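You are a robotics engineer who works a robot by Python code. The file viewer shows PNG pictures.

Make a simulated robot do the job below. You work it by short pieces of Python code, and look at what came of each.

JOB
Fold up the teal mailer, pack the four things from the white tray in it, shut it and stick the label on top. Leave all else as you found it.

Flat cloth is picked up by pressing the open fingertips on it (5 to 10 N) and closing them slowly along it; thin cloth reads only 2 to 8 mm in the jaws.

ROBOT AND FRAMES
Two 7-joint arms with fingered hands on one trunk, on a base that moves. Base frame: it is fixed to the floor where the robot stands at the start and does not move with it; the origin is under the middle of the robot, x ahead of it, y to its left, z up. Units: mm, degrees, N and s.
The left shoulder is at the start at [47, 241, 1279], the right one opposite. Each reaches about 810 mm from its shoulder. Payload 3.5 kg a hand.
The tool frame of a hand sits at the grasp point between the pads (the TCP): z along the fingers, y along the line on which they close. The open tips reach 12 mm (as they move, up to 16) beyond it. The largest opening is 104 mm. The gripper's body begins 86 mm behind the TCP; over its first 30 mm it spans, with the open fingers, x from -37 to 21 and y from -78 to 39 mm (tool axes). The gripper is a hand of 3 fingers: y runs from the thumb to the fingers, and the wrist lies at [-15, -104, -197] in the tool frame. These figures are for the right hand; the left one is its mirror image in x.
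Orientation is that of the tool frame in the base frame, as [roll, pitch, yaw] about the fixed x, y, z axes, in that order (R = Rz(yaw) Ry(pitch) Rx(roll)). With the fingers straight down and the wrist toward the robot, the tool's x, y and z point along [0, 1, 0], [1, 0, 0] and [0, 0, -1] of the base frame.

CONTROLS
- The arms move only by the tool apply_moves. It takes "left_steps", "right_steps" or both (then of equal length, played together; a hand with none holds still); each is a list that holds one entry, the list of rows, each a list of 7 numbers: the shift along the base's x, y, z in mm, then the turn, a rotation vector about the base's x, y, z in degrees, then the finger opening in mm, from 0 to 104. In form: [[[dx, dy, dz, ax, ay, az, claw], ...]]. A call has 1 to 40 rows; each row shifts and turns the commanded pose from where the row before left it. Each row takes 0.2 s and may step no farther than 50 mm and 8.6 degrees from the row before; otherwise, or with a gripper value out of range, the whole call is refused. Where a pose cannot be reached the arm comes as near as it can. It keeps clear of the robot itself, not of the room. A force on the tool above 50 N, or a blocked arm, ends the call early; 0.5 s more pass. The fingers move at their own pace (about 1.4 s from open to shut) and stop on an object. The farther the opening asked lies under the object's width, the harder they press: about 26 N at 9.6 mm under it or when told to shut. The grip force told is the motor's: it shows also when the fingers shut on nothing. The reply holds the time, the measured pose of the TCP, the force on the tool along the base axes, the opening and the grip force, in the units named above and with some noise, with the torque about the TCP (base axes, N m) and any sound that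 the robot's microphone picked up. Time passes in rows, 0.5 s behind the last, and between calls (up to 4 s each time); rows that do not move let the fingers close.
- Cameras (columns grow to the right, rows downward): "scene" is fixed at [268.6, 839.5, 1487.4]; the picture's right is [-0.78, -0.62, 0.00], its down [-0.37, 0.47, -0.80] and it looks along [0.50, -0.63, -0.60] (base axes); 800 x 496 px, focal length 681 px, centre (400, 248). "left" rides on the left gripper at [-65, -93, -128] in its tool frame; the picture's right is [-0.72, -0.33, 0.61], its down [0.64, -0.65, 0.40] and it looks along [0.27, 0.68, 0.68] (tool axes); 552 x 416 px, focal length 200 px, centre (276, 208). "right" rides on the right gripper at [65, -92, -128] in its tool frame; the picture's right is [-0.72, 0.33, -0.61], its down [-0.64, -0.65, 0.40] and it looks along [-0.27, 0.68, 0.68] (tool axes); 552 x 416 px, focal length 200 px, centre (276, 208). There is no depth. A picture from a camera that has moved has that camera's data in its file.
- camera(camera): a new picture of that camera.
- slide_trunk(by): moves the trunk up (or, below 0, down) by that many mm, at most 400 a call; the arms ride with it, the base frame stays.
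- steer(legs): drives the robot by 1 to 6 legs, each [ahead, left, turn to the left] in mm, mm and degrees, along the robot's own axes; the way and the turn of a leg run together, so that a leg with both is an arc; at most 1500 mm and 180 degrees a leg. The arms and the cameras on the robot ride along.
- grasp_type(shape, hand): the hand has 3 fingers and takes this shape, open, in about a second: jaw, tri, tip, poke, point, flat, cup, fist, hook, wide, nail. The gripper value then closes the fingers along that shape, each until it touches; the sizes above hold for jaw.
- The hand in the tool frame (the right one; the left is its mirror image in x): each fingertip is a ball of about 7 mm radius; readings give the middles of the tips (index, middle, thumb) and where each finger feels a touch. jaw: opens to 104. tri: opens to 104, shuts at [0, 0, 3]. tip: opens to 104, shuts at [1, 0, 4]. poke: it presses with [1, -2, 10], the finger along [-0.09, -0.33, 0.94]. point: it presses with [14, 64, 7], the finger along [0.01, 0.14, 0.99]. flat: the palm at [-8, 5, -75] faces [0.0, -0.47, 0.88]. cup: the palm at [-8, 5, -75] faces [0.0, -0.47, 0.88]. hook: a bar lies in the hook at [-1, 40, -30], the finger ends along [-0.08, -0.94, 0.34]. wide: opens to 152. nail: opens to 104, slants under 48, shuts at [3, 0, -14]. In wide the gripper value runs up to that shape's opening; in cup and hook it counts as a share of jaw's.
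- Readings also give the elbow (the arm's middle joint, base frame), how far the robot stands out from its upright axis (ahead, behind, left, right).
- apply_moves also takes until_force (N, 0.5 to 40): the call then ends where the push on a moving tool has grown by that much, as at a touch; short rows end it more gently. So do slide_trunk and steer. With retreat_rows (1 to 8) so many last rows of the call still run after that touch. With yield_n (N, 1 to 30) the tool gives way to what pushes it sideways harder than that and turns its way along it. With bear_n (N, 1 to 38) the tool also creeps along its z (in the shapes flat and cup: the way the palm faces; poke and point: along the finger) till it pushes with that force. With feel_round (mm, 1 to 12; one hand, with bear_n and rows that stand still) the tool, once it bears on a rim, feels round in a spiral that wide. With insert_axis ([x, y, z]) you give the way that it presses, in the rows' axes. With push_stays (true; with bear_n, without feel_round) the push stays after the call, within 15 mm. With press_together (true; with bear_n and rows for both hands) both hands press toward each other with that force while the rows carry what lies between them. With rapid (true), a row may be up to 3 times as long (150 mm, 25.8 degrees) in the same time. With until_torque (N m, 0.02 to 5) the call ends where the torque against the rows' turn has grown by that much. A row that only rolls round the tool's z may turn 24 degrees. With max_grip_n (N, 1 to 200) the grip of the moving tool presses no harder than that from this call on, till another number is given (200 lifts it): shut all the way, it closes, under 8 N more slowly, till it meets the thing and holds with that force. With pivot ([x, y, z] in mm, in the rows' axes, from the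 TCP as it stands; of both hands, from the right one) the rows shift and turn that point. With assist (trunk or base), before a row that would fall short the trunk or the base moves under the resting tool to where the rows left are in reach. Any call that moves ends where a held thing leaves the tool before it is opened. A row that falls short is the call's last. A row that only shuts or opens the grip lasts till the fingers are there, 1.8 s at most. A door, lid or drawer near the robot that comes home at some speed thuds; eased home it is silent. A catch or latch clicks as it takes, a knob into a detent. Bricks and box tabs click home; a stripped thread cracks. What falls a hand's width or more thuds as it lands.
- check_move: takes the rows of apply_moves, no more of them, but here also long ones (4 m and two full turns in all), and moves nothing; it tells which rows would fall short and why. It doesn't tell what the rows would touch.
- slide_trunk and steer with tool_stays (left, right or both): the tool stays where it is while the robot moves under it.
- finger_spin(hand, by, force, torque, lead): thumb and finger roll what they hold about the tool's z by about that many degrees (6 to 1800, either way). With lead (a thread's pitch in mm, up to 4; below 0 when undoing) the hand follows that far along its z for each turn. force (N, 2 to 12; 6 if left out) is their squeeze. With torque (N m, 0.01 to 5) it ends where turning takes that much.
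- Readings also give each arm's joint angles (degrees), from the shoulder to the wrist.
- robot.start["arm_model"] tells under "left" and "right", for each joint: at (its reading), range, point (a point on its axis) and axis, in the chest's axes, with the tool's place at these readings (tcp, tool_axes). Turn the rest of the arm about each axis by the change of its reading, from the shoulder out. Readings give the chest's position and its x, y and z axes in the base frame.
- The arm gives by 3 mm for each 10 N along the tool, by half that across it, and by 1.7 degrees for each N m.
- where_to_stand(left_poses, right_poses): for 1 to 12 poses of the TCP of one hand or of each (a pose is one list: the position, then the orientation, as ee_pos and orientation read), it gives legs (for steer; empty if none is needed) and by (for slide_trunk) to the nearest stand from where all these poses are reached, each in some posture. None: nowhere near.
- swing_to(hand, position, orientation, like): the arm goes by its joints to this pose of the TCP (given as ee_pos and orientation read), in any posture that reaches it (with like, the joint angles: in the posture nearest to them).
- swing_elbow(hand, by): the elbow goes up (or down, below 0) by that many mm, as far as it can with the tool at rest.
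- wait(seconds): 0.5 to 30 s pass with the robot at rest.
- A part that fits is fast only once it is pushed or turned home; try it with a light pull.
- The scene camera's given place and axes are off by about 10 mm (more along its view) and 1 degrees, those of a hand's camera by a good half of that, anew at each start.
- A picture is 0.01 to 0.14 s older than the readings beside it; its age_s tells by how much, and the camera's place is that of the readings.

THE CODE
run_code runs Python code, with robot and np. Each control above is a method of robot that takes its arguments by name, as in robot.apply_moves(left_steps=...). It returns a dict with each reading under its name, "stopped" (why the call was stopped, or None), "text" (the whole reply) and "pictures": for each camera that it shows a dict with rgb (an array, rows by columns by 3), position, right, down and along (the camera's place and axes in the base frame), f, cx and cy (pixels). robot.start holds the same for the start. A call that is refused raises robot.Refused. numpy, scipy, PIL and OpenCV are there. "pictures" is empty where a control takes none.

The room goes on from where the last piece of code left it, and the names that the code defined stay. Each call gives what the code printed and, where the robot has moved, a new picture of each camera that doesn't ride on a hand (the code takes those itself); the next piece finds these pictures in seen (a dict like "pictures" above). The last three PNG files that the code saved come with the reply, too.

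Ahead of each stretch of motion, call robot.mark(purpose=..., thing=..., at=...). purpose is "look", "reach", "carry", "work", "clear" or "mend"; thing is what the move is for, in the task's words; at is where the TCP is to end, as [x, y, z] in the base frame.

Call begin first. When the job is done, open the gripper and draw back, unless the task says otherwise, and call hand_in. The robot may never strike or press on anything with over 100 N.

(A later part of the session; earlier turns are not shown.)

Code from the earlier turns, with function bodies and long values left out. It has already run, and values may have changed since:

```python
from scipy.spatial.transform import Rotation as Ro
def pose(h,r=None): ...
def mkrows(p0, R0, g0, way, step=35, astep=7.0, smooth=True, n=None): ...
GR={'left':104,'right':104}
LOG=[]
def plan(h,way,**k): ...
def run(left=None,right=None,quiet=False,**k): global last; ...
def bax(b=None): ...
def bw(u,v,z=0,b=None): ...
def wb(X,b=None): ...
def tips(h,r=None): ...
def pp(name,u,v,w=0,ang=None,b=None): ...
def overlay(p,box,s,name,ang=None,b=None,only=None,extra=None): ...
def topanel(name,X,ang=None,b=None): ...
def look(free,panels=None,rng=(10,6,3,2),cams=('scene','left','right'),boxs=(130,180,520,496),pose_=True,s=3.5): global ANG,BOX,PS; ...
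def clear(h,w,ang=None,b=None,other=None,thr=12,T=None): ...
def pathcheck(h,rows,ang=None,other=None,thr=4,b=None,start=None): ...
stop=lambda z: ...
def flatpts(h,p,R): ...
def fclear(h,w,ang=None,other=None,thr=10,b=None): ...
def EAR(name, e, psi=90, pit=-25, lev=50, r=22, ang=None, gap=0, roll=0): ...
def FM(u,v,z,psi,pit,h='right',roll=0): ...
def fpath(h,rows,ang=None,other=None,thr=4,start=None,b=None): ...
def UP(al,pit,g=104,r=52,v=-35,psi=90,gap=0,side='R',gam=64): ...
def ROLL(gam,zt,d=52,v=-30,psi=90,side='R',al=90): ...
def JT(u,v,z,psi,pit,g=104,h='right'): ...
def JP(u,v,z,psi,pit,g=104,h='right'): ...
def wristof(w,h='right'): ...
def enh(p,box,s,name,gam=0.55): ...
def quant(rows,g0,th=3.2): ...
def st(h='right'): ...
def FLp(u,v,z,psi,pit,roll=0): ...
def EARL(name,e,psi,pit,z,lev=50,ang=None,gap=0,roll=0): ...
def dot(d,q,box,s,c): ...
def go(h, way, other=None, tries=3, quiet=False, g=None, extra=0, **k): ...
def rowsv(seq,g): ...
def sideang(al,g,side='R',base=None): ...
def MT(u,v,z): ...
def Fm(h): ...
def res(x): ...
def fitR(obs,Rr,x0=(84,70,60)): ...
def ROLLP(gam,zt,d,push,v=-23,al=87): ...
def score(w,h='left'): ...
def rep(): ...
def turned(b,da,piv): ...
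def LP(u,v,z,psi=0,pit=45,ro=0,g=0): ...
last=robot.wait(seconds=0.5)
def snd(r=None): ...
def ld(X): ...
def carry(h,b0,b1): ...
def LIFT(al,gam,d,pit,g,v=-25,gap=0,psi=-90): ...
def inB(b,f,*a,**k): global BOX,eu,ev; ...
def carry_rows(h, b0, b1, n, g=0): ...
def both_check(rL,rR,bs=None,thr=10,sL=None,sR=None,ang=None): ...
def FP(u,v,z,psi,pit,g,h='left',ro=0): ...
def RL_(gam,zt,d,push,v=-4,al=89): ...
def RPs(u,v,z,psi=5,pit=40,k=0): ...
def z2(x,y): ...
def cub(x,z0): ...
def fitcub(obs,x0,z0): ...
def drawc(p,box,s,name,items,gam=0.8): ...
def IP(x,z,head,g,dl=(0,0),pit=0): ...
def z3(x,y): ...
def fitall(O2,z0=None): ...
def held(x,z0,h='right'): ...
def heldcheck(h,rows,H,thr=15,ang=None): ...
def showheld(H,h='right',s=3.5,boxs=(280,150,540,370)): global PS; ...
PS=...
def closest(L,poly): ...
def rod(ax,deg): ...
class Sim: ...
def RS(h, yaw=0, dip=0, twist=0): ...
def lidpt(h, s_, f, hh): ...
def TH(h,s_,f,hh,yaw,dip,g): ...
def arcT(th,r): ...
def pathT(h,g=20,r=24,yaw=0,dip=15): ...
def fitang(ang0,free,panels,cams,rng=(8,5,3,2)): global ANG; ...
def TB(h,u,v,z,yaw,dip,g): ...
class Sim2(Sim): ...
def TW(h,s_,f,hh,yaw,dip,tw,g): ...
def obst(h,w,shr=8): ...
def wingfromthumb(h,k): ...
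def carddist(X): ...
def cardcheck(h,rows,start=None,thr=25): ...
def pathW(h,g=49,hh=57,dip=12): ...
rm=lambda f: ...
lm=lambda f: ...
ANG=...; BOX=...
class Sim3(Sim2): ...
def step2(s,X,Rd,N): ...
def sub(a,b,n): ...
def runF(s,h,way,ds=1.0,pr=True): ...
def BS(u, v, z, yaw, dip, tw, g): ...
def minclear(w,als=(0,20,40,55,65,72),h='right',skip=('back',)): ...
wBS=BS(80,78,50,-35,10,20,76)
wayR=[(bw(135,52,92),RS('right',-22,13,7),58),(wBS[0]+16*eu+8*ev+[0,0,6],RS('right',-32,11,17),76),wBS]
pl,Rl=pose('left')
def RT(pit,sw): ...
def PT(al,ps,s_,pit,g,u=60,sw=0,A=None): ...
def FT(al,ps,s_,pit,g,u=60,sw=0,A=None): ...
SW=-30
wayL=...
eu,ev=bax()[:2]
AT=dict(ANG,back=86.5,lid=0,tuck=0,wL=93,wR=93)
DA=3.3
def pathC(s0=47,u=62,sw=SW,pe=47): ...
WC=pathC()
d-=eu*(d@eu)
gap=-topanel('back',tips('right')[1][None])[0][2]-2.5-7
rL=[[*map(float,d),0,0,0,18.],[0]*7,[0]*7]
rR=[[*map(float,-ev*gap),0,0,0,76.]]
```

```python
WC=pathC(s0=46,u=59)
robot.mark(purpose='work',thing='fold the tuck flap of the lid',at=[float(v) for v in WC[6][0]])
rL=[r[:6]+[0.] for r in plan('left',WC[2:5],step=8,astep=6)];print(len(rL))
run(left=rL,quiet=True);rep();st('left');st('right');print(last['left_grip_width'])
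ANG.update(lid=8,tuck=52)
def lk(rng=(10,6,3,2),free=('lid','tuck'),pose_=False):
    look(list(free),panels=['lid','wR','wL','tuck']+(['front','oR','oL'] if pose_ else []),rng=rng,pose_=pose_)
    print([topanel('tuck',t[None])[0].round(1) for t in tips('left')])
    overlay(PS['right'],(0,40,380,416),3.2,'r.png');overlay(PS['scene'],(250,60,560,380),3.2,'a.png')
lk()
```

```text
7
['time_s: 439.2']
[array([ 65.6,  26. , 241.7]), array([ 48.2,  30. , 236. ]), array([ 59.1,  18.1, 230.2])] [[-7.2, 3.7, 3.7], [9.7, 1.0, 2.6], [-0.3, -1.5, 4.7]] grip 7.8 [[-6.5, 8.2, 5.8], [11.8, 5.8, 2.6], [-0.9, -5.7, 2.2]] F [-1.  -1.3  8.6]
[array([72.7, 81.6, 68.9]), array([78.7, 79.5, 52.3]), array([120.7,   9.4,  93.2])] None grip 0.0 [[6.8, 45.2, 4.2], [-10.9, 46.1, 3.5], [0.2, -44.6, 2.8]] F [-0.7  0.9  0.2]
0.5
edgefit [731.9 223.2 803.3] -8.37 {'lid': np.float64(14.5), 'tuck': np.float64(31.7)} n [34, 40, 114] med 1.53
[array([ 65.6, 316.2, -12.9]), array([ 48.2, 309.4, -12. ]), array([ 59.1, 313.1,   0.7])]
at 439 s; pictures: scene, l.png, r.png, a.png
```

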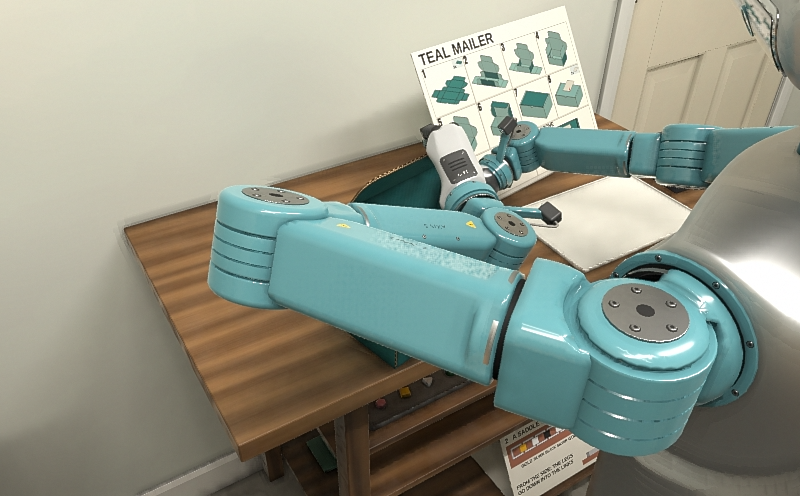

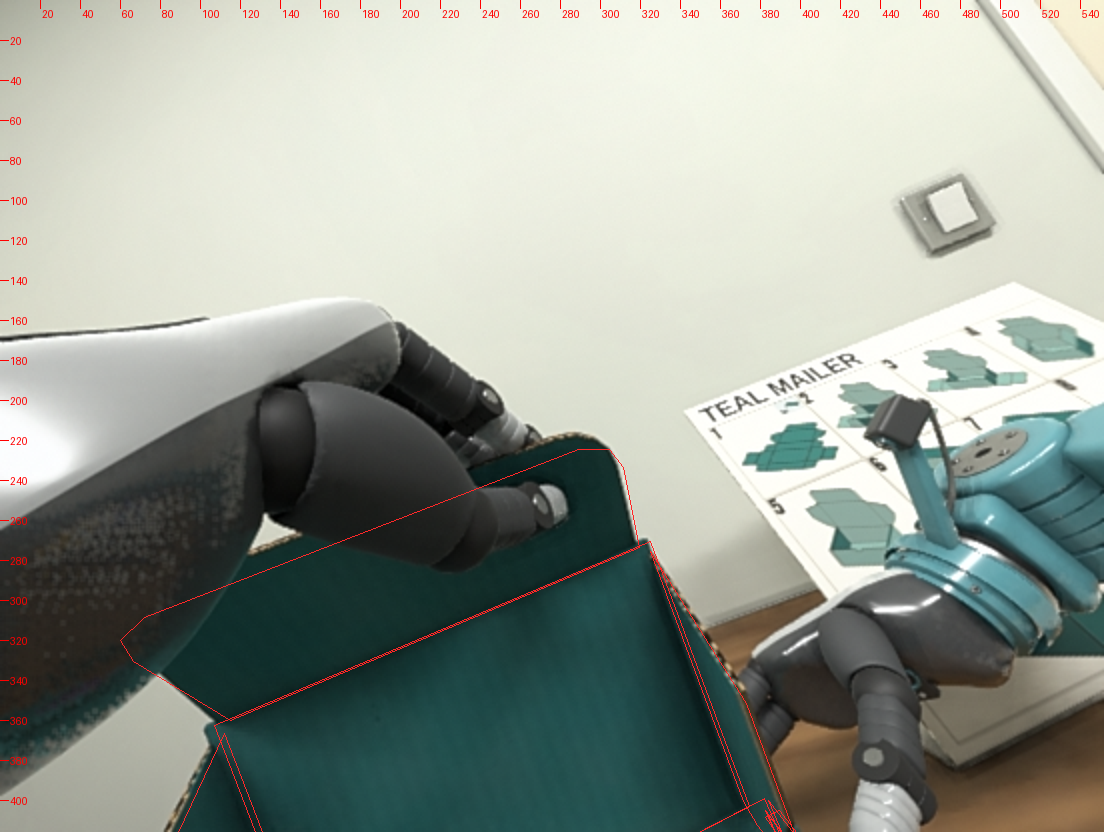

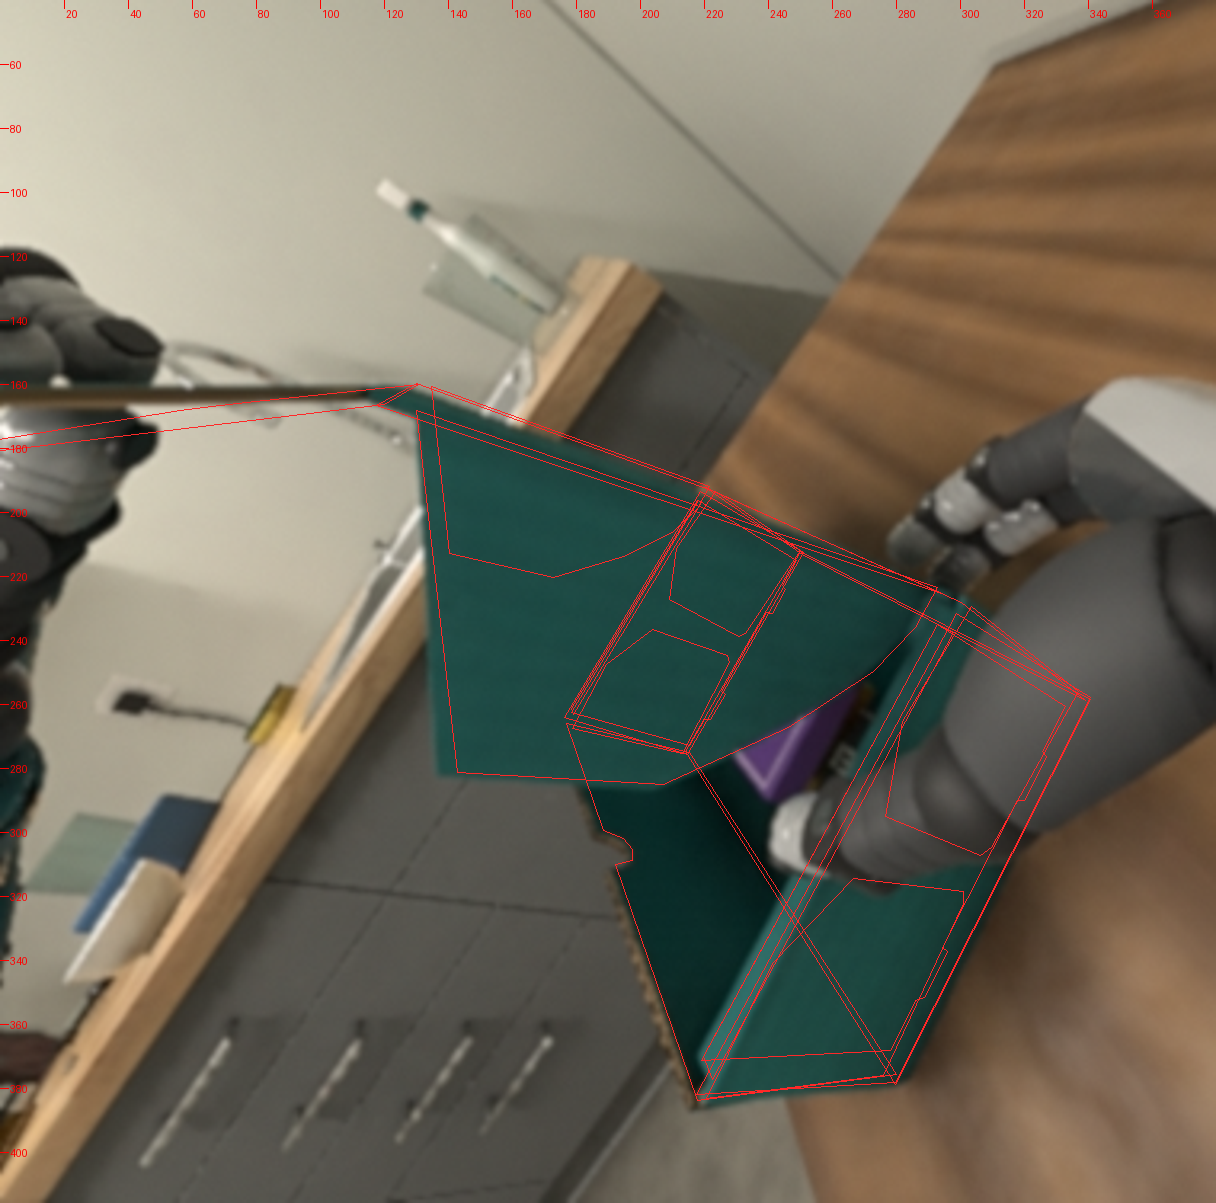

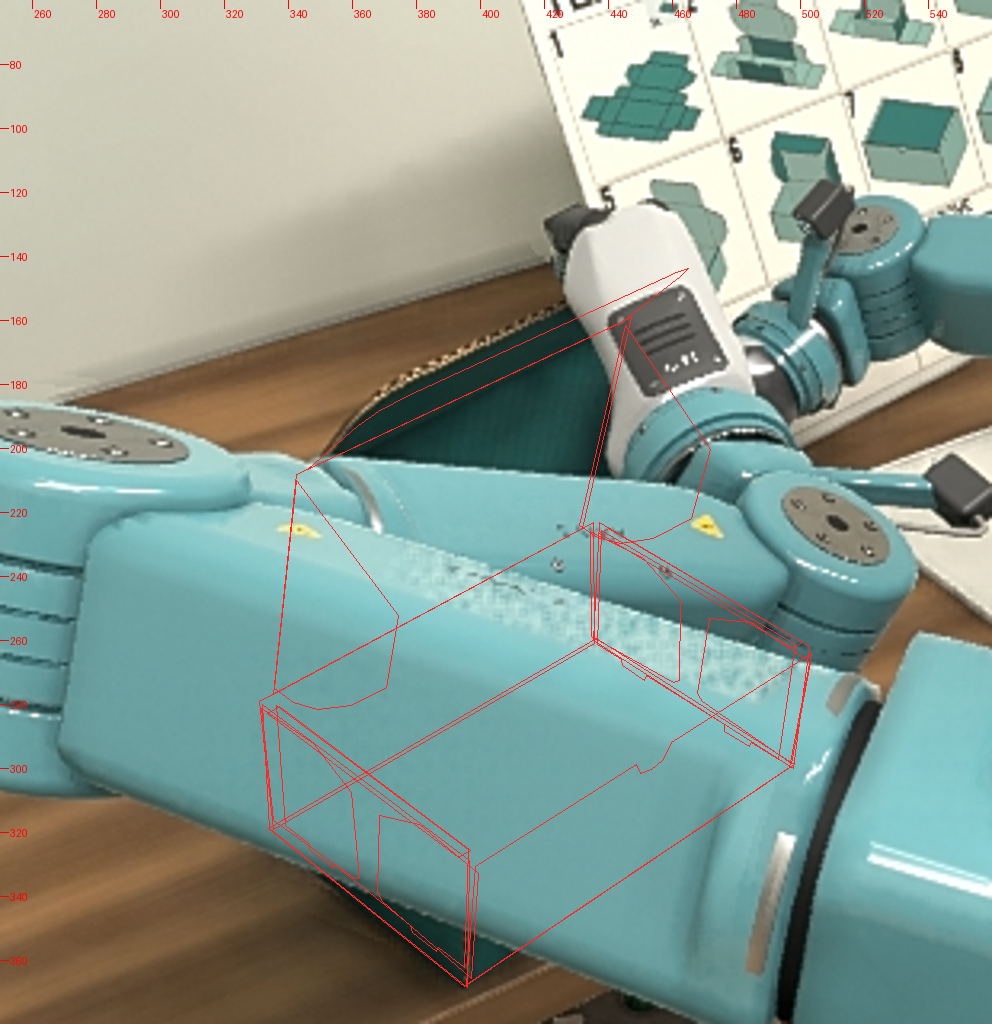

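```python
print(BOX,ANG,GR)
for i,w in enumerate(WC): print(i,np.round(wb(w[0]),1),w[2])
```

```text
{'c': array([731.85276548, 223.24542343, 803.3       ]), 'a': np.float64(-8.374809278315778)} {'base': 0.0, 'front': np.float64(86.59587854847877), 'back': np.float64(86.12455123835254), 'eFR': 90, 'eFL': 90, 'eBR': 90, 'eBL': 90, 'oR': 90, 'oL': 90, 'sR': 90, 'sL': 90, 'iR': 90, 'iL': 90, 'lid': np.float64(14.484155969164977), 'wR': 93, 'wL': np.float64(92.72551839464306), 'tuck': np.float64(31.7138836913969)} {'left': 0.0, 'right': 76.0}
0 [ 57.3  68.2 251.3] 28
1 [ 57.3  68.2 251.3] 0
2 [ 57.4  52.7 249.1] 0
3 [ 57.3  35.  240.9] 0
4 [ 57.4  21.1 227.8] 0
5 [ 57.4  12.6 211.4] 0
6 [ 57.4   9.8 197.1] 0
7 [ 57.   -0.1 181.4] 28
8 [ 57.  -26.6 162.7] 34
9 [ 57.  -54.  136.9] 38
10 [ 57.  -73.3 108.1] 38
11 [ 57.  -83.3  82.7] 38
12 [ 57.  -88.2  64.3] 38
at 439 s; pictures: none, as the robot has not moved
```

```python
lk()
print(st('left'));print(st('right'))
from PIL import Image
Image.fromarray(PS['left']['rgb']).resize((1104,832),Image.LANCZOS).save('l.png')
print(AT,DA,SW)
```

```text
edgefit [731.9 223.2 803.3] -8.37 {'lid': np.float64(16.4), 'tuck': np.float64(24.2)} n [35, 40, 123] med 1.5
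[array([ 65.6, 315.3, -12.5]), array([ 48.2, 308.3, -12.3]), array([ 59.1, 310.8,   0.7])]
[array([ 65.6,  26. , 241.7]), array([ 48.2,  30. , 236. ]), array([ 59.1,  18.1, 230.2])] [[-7.2, 3.7, 3.7], [9.7, 1.0, 2.6], [-0.3, -1.5, 4.7]] grip 7.8 [[-6.5, 8.2, 5.8], [11.8, 5.8, 2.6], [-0.9, -5.7, 2.2]] F [-1.  -1.3  8.6]
None
[array([72.7, 81.6, 68.9]), array([78.7, 79.5, 52.3]), array([120.7,   9.4,  93.2])] None grip 0.0 [[6.8, 45.2, 4.2], [-10.9, 46.1, 3.5], [0.2, -44.6, 2.8]] F [-0.7  0.9  0.2]
None
{'base': 0.0, 'front': np.float64(86.59587854847877), 'back': 86.5, 'eFR': 90, 'eFL': 90, 'eBR': 90, 'eBL': 90, 'oR': 90, 'oL': 90, 'sR': 90, 'sL': 90, 'iR': 90, 'iL': 90, 'lid': 0, 'wR': 93, 'wL': 93, 'tuck': 0} 3.3 -30
at 439 s; pictures: r.png, a.png, l.png
```

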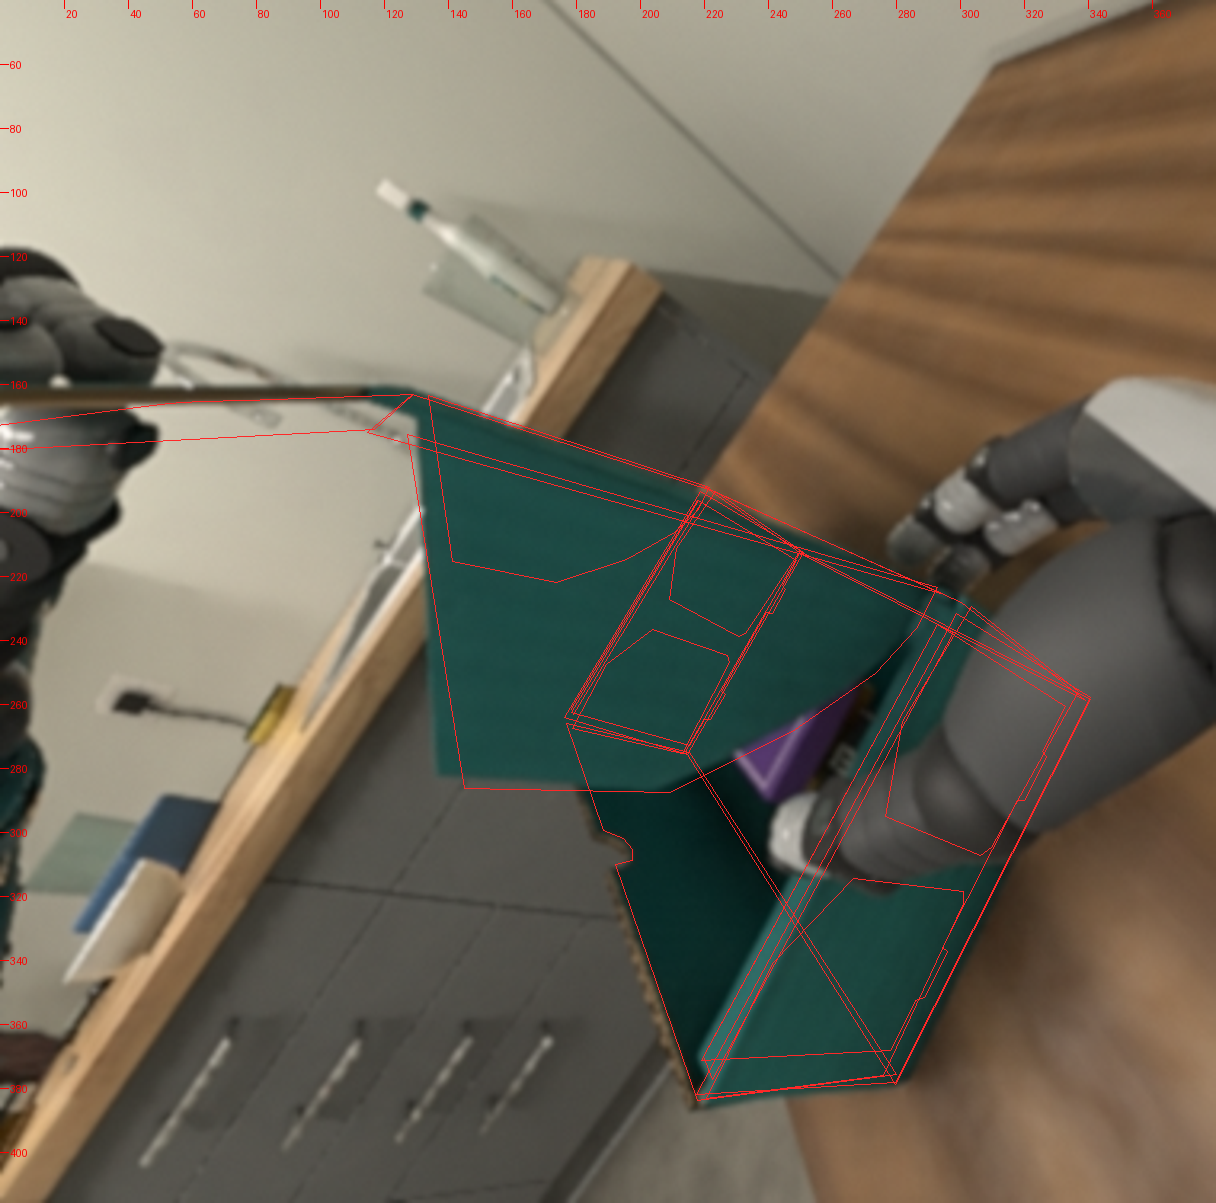

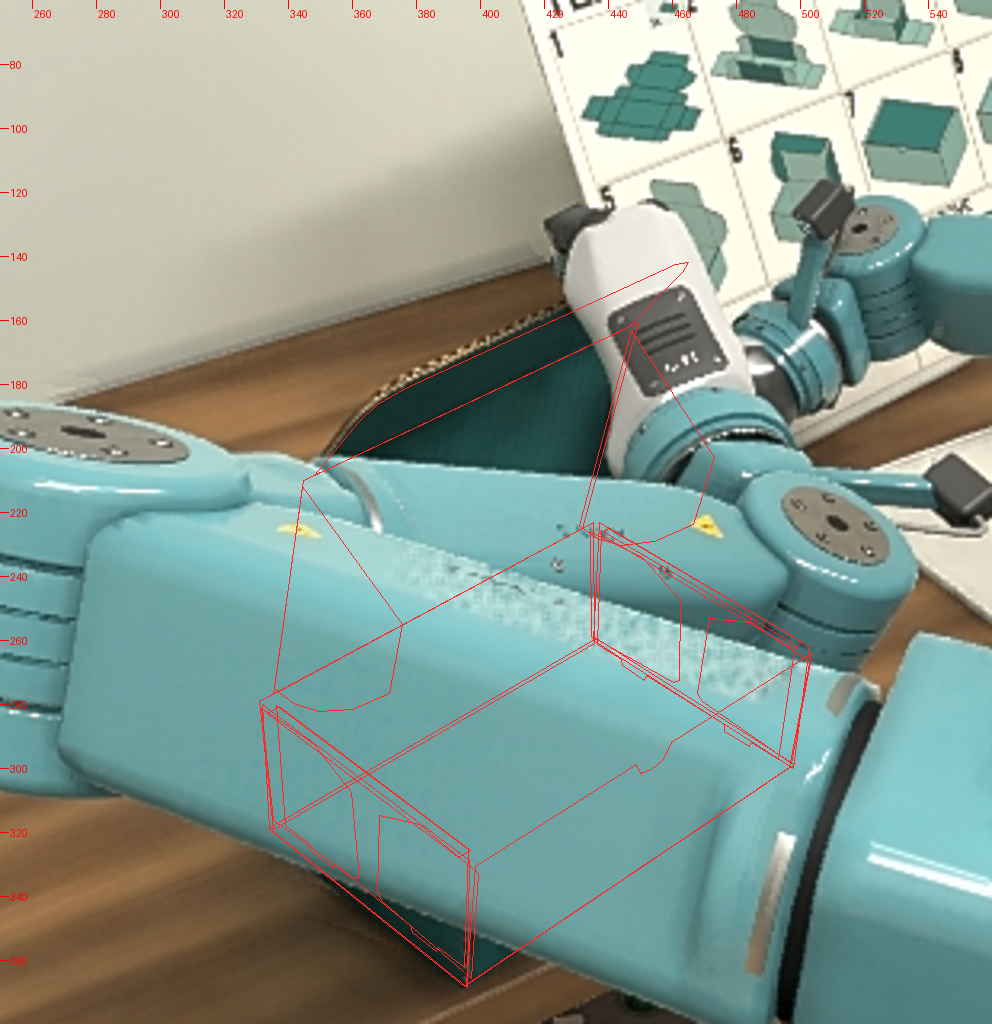

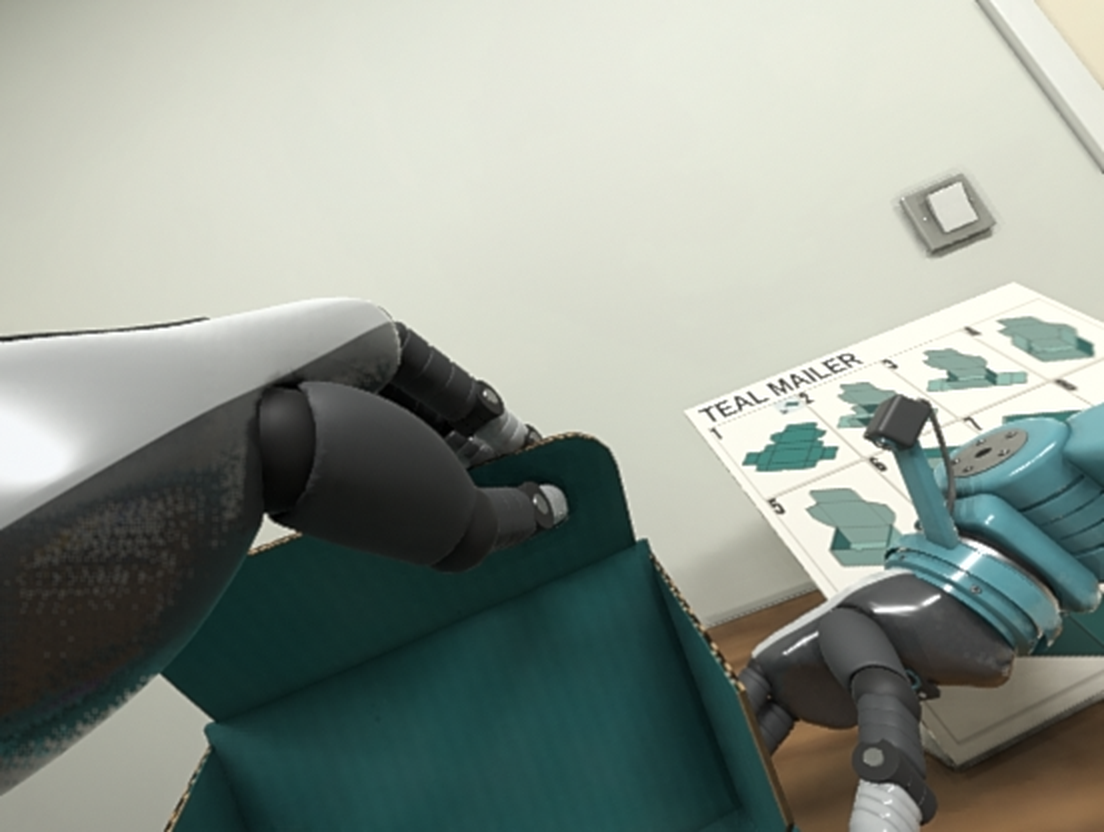

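```python
WD=pathC(s0=43,u=59)
p,R=pose('left');print(wb(p).round(1))
# commanded pose (the arm is sprung by the load), so plan from the last commanded waypoint
rows=mkrows(WC[4][0],WC[4][1],0,[WD[5]],step=6,astep=4)
print(len(rows),np.round(np.sum(np.array(rows)[:,:6],0),1))
print(robot.check_move(left_steps=[rows])['text'][:400])
print(clear('left',WD[5],ang=dict(AT,lid=8.3,tuck=75),thr=10))
print(clear('left',WD[6],ang=dict(AT,lid=9.3,tuck=91),thr=10))
print(LOG[-1]['text'][:1500])
```

```text
[ 57.1  20.  235.7]
4 [ -5.5   0.8 -16.9  -1.7 -11.9   0. ]
every row is in reach
left fingertips at the last pose, as now bent (base frame): [[742.0, 155.0, 1022.0], [750.0, 170.0, 1018.0], [738.0, 162.0, 1009.0]]
tuck/index:-1+middle:-3+thumb:-2
tuck/index:-1+middle:-4+thumb:-2
time_s: 439.2
left_ee_pos: [743.3, 163.8, 1039.0]
left_orientation: [119.5, 16.5, 55.9]
left_ft_force: [-1.1, 1.2, 8.6]
left_ft_torque: [0.02, 0.08, 0.0]
left_grip_width: 0.5
left_grip_force: 7.8
left_shape: wide
left_fingertips: [[-6.5, 8.2, 5.8], [11.8, 5.8, 2.6], [-0.9, -5.7, 2.2]]
left_touch: [[-7.2, 3.7, 3.7], [9.7, 1.0, 2.6], [-0.3, -1.5, 4.7]]
left_joint angles: [101.5, 28.9, -115.5, 128.9, -24.2, -86.1, 127.3]
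left_elbow: [652.7, 550.9, 1143.8]
right_ee_pos: [763.3, 116.7, 881.8]
right_orientation: [-117.7, -67.7, 53.1]
right_ft_force: [1.0, 0.6, 0.2]
right_ft_torque: [-0.03, 0.01, 0.01]
right_grip_width: 76.2
right_grip_force: 0.0
right_shape: jaw
right_fingertips: [[6.8, 45.2, 4.2], [-10.9, 46.1, 3.5], [0.2, -44.6, 2.8]]
right_joint angles: [69.9, 18.2, -64.7, 40.6, 133.2, -70.6, 3.4]
right_elbow: [486.5, -102.3, 1011.7]
left joints allow a turn about the tool's z of: [140.0, -70.0]
trunk travel left (down, up): [-245.0, 509.0]
robot x, y, heading: [218.1, 272.3, -12.9]
stands out: [650.0, 240.0, 433.0, 382.0]
chest position: [282.7, 258.9, 1151.6]
chest axes: [[0.9601, -0.2184, -0.1747], [0.2218, 0.9751, 0.0], [0.1704, -0.0387, 0.9846]]
at 439 s; pictures: scene
```

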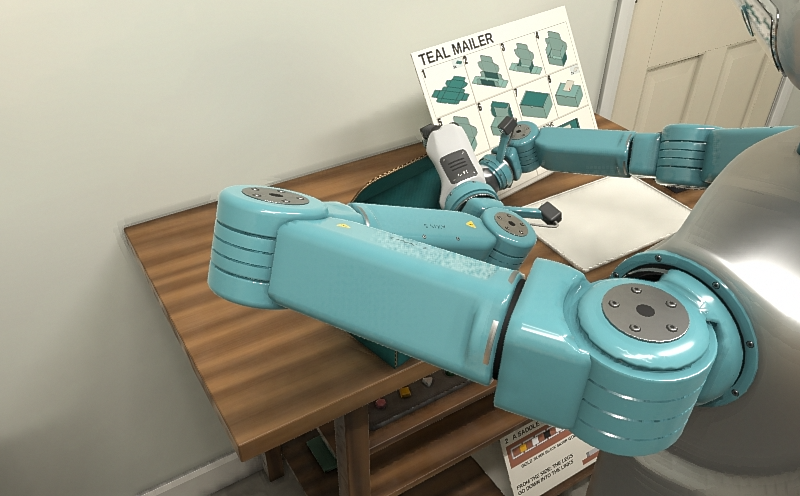

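```python
robot.mark(purpose='work',thing='tuck flap of the teal mailer',at=[float(x) for x in WD[6][0]])
run(left=rows,max_grip_n=11,quiet=True);print(last['stopped']);rep()
ANG.update(lid=12,tuck=55);lk(rng=(14,8,4,2));print(wb(pose('left')[0]).round(1),wb(WD[5][0]).round(1))
```

```text
None
['time_s: 440.6']
edgefit [731.9 223.2 803.3] -8.37 {'lid': np.float64(9.6), 'tuck': np.float64(64.9)} n [102, 61, 140] med 0.94
[array([ 63.7, 317.7,  -7.1]), array([ 49.9, 311.9,  -6.9]), array([ 58.4, 317.8,   5.6])]
[ 57.2  13.4 218.5] [ 57.4  15.5 210.8]
at 441 s; pictures: scene, l.png, r.png, a.png
```

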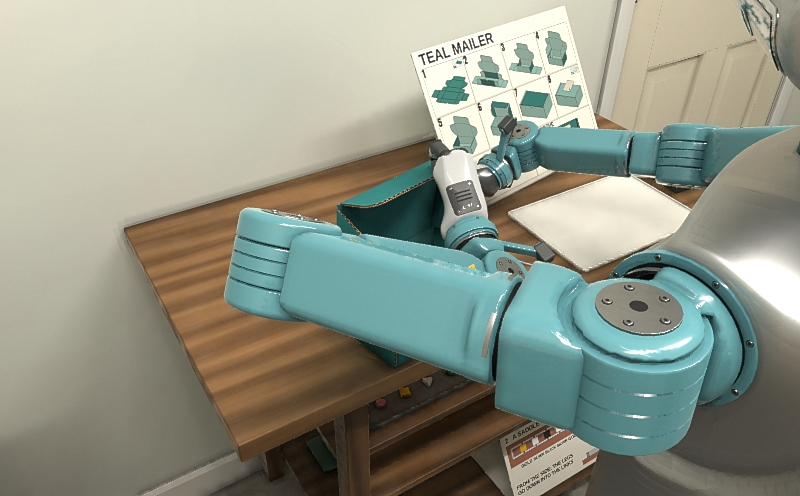

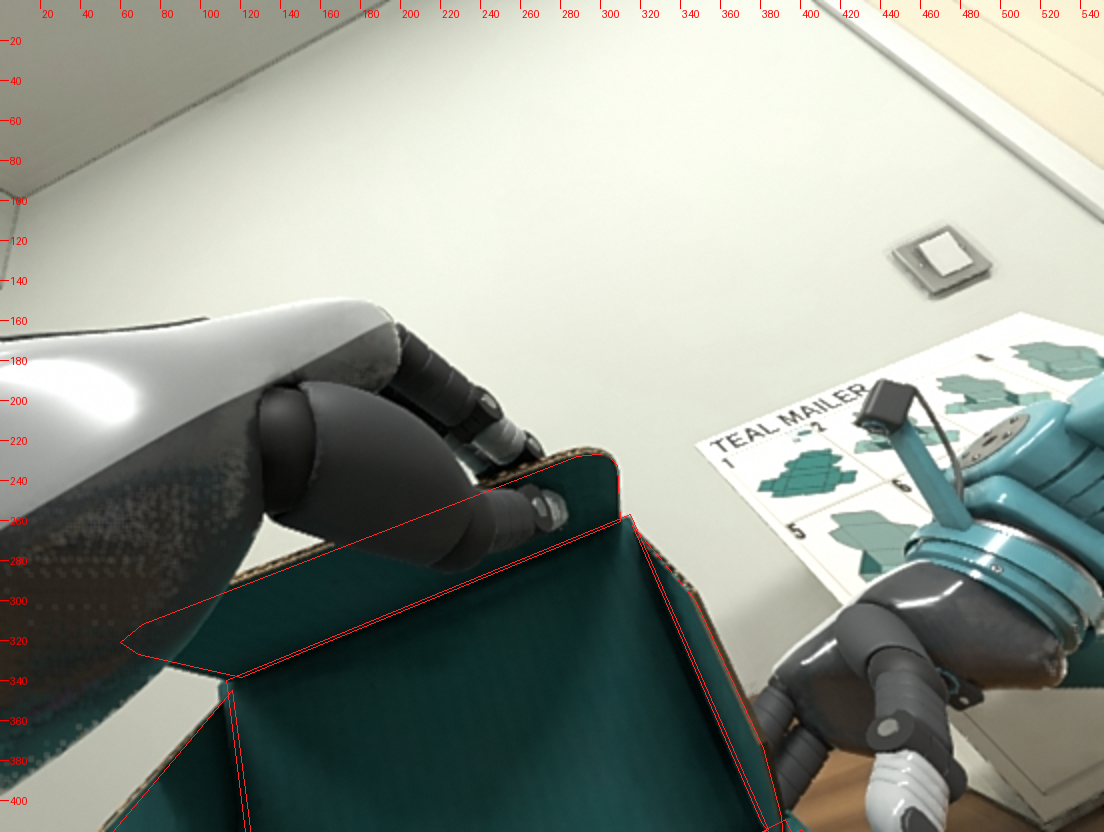

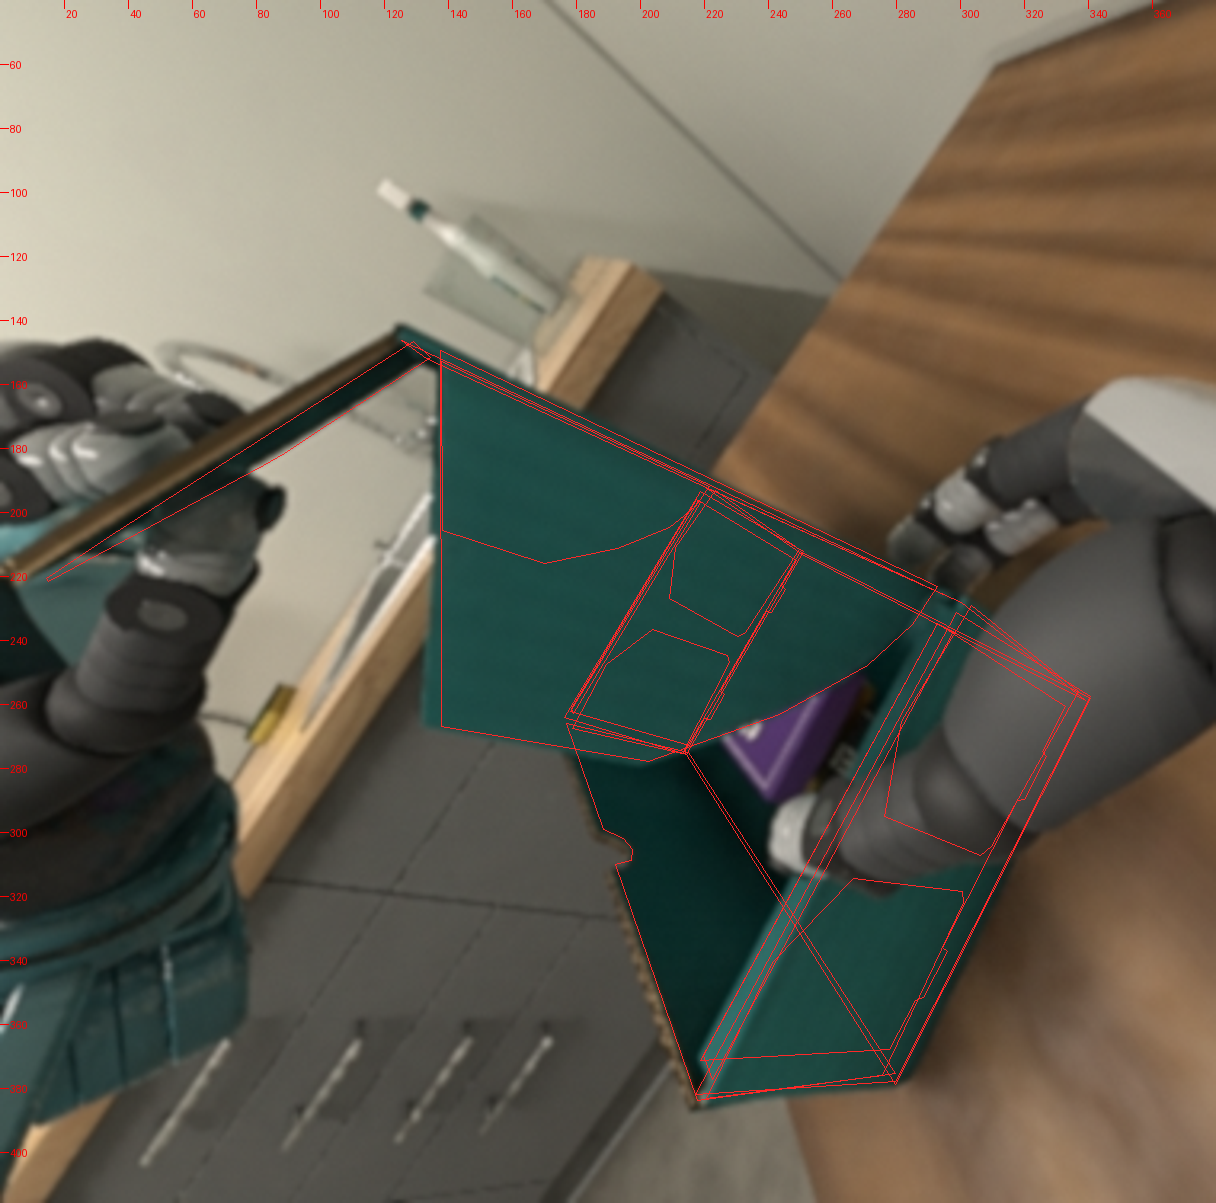

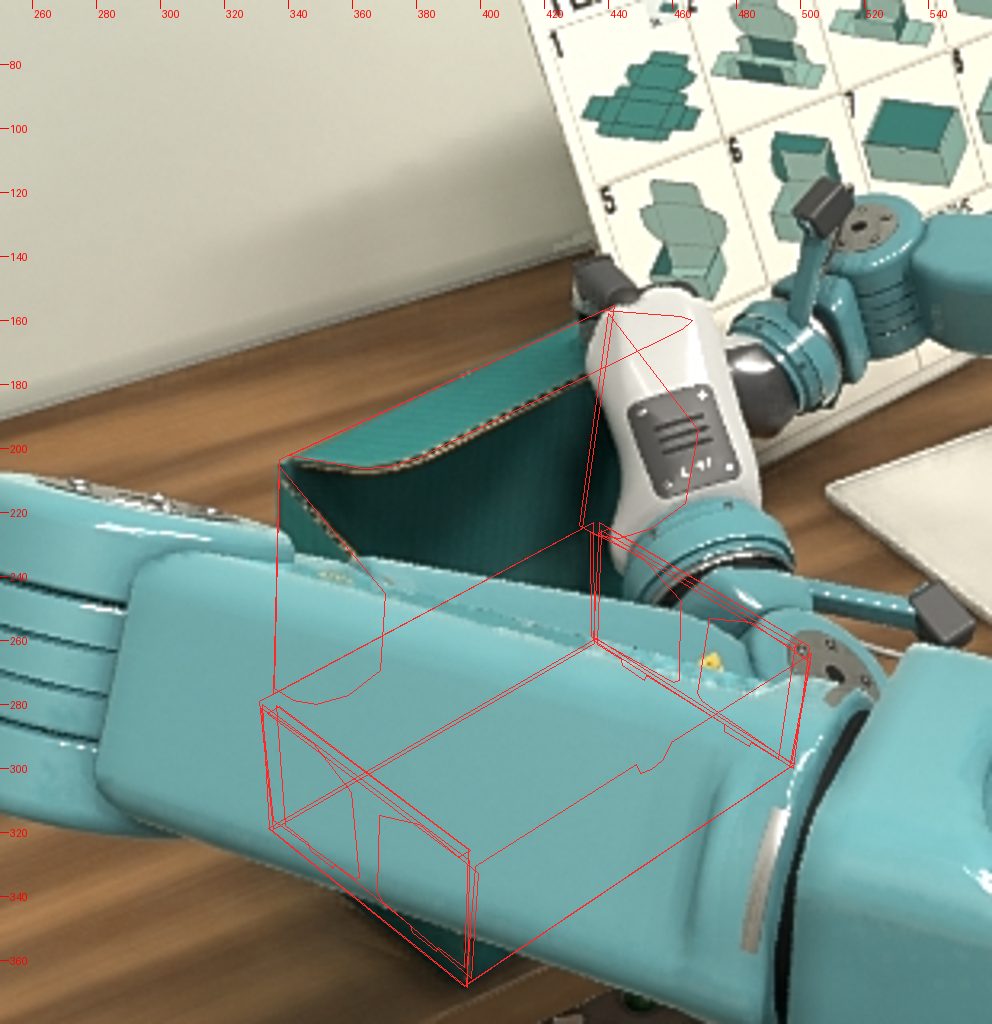

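```python
st('left');st('right')
for L in LOG[-6:]:
    print(L['time_s'],wb(np.array(L['left_ee_pos'])).round(1),L['left_orientation'],L['left_ft_force'],L['left_ft_torque'],L['left_grip_width'],L['left_grip_force'],L['stopped'])
for w in (WC[1],WC[4],WD[5],WD[6]): print(wb(w[0]).round(1),Ro.from_matrix(w[1]).as_euler('xyz',degrees=True).round(1))
```

```text
[array([ 63.7,  16.7, 223. ]), array([ 49.9,  22.1, 220.8]), array([ 58.4,  12.4, 211. ])] [[-4.7, 1.8, 4.8], [10.0, 1.7, 3.8], [-0.3, -1.7, 2.4]] grip 10.6 [[-4.9, 5.3, 4.5], [9.9, 5.4, 2.6], [-0.1, -7.4, 2.1]] F [-0.3 -1.   7.3]
[array([72.6, 81.5, 68.7]), array([79.2, 78.5, 51.7]), array([120.7,   7.7,  94.5])] [None, [-12.6, 38.9, 7.1], None] grip 0.0 [[6.8, 45.2, 4.2], [-11.6, 45.2, 3.6], [1.3, -46.4, 3.4]] F [-0.7  0.4  0.3]
428.8 [-0.3 12.4 55.9] [-173.5, 0.2, 82.1] [2.7, 2.3, 15.7] [-0.07, -0.04, 0.0] 0.1 10.7 None
431.3 [-0.2 12.2 55.8] [-173.4, 0.3, 82.1] [1.0, 1.3, 15.6] [0.01, 0.0, -0.02] 0.1 10.7 None
434.7 [ 55.9  64.7 252.9] [162.3, 28.3, 73.0] [-0.2, 0.1, 0.6] [0.02, -0.03, -0.04] 30.1 0.1 None
437.3 [ 57.1  68.9 251.1] [162.5, 28.3, 73.2] [-0.2, 0.1, -0.3] [0.02, -0.02, 0.02] 0.9 8.5 None
439.2 [ 57.1  20.  235.7] [119.5, 16.5, 55.9] [-1.1, 1.2, 8.6] [0.02, 0.08, 0.0] 0.5 7.8 None
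440.6 [ 57.2  13.4 218.5] [108.4, 11.2, 53.0] [-1.0, 0.4, 7.3] [-0.01, -0.03, -0.04] 0.0 10.6 None
[ 57.3  68.2 251.3] [161.7  28.7  72.6]
[ 57.4  21.1 227.8] [120.3  16.2  56. ]
[ 57.4  15.5 210.8] [109.3  10.8  53.5]
[ 57.3  12.7 197.5] [101.3   6.5  52.3]
at 441 s; pictures: none, as the robot has not moved
```

```python
def nout(al,ps,A=None):
    A=dict(A or AT,lid=al,tuck=ps);return pp('tuck',0,300,-1,A)-pp('tuck',0,300,0,A)
def deeper(w,al,ps,d): return (w[0]-nout(al,ps)*d,w[1],w[2])
CMD=WD[5]
w6=deeper(PT(9.3,92,44,77,0,u=59,sw=SW),9.3,92,6)
rows=mkrows(CMD[0],CMD[1],0,[w6],step=6,astep=4)
print(len(rows),np.round(np.sum(np.array(rows)[:,:6],0),1),robot.check_move(left_steps=[rows])['text'][:60])
run(left=rows,quiet=True);print(last['stopped']);CMD=w6
ANG.update(lid=9,tuck=90);lk(rng=(10,6,4,2));print(wb(pose('left')[0]).round(1),wb(w6[0]).round(1));st('left');st('right')
```

```text
4 [ -2.8   0.4 -20.2  -1.3  -8.9   0. ] every row is in reach
left fingertips at the last pose, as n
None
edgefit [731.9 223.2 803.3] -8.37 {'lid': np.float64(9.8), 'tuck': np.float64(90.5)} n [134, 62, 109] med 0.83
[array([ 64.7, 316.1,  -7.3]), array([ 50. , 307.7,  -7.6]), array([ 58.4, 317.7,   6.6])]
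[ 57.8  11.7 198.5] [ 57.3  12.7 190.7]
[array([ 64.7,  13. , 202.9]), array([ 50. ,  21.3, 204.1]), array([ 58.4,  13. , 188.9])] [[-5.0, -0.4, 5.0], [12.7, 3.0, 8.6], [0.5, -4.3, 1.4]] grip 10.5 [[-5.8, 4.5, 3.9], [10.8, 7.6, 3.2], [1.2, -9.1, 3.1]] F [-0.5 -2.4  7.3]
[array([72.6, 81.4, 68.4]), array([78.8, 77.5, 51.8]), array([120.7,   7.6,  94.2])] [None, [-12.5, 40.4, 7.0], None] grip 0.0 [[6.8, 45.2, 4.2], [-11.3, 44.6, 4.4], [1.3, -46.4, 3.4]] F [-0.6  0.5  1. ]
at 442 s; pictures: scene, l.png, r.png, a.png
```

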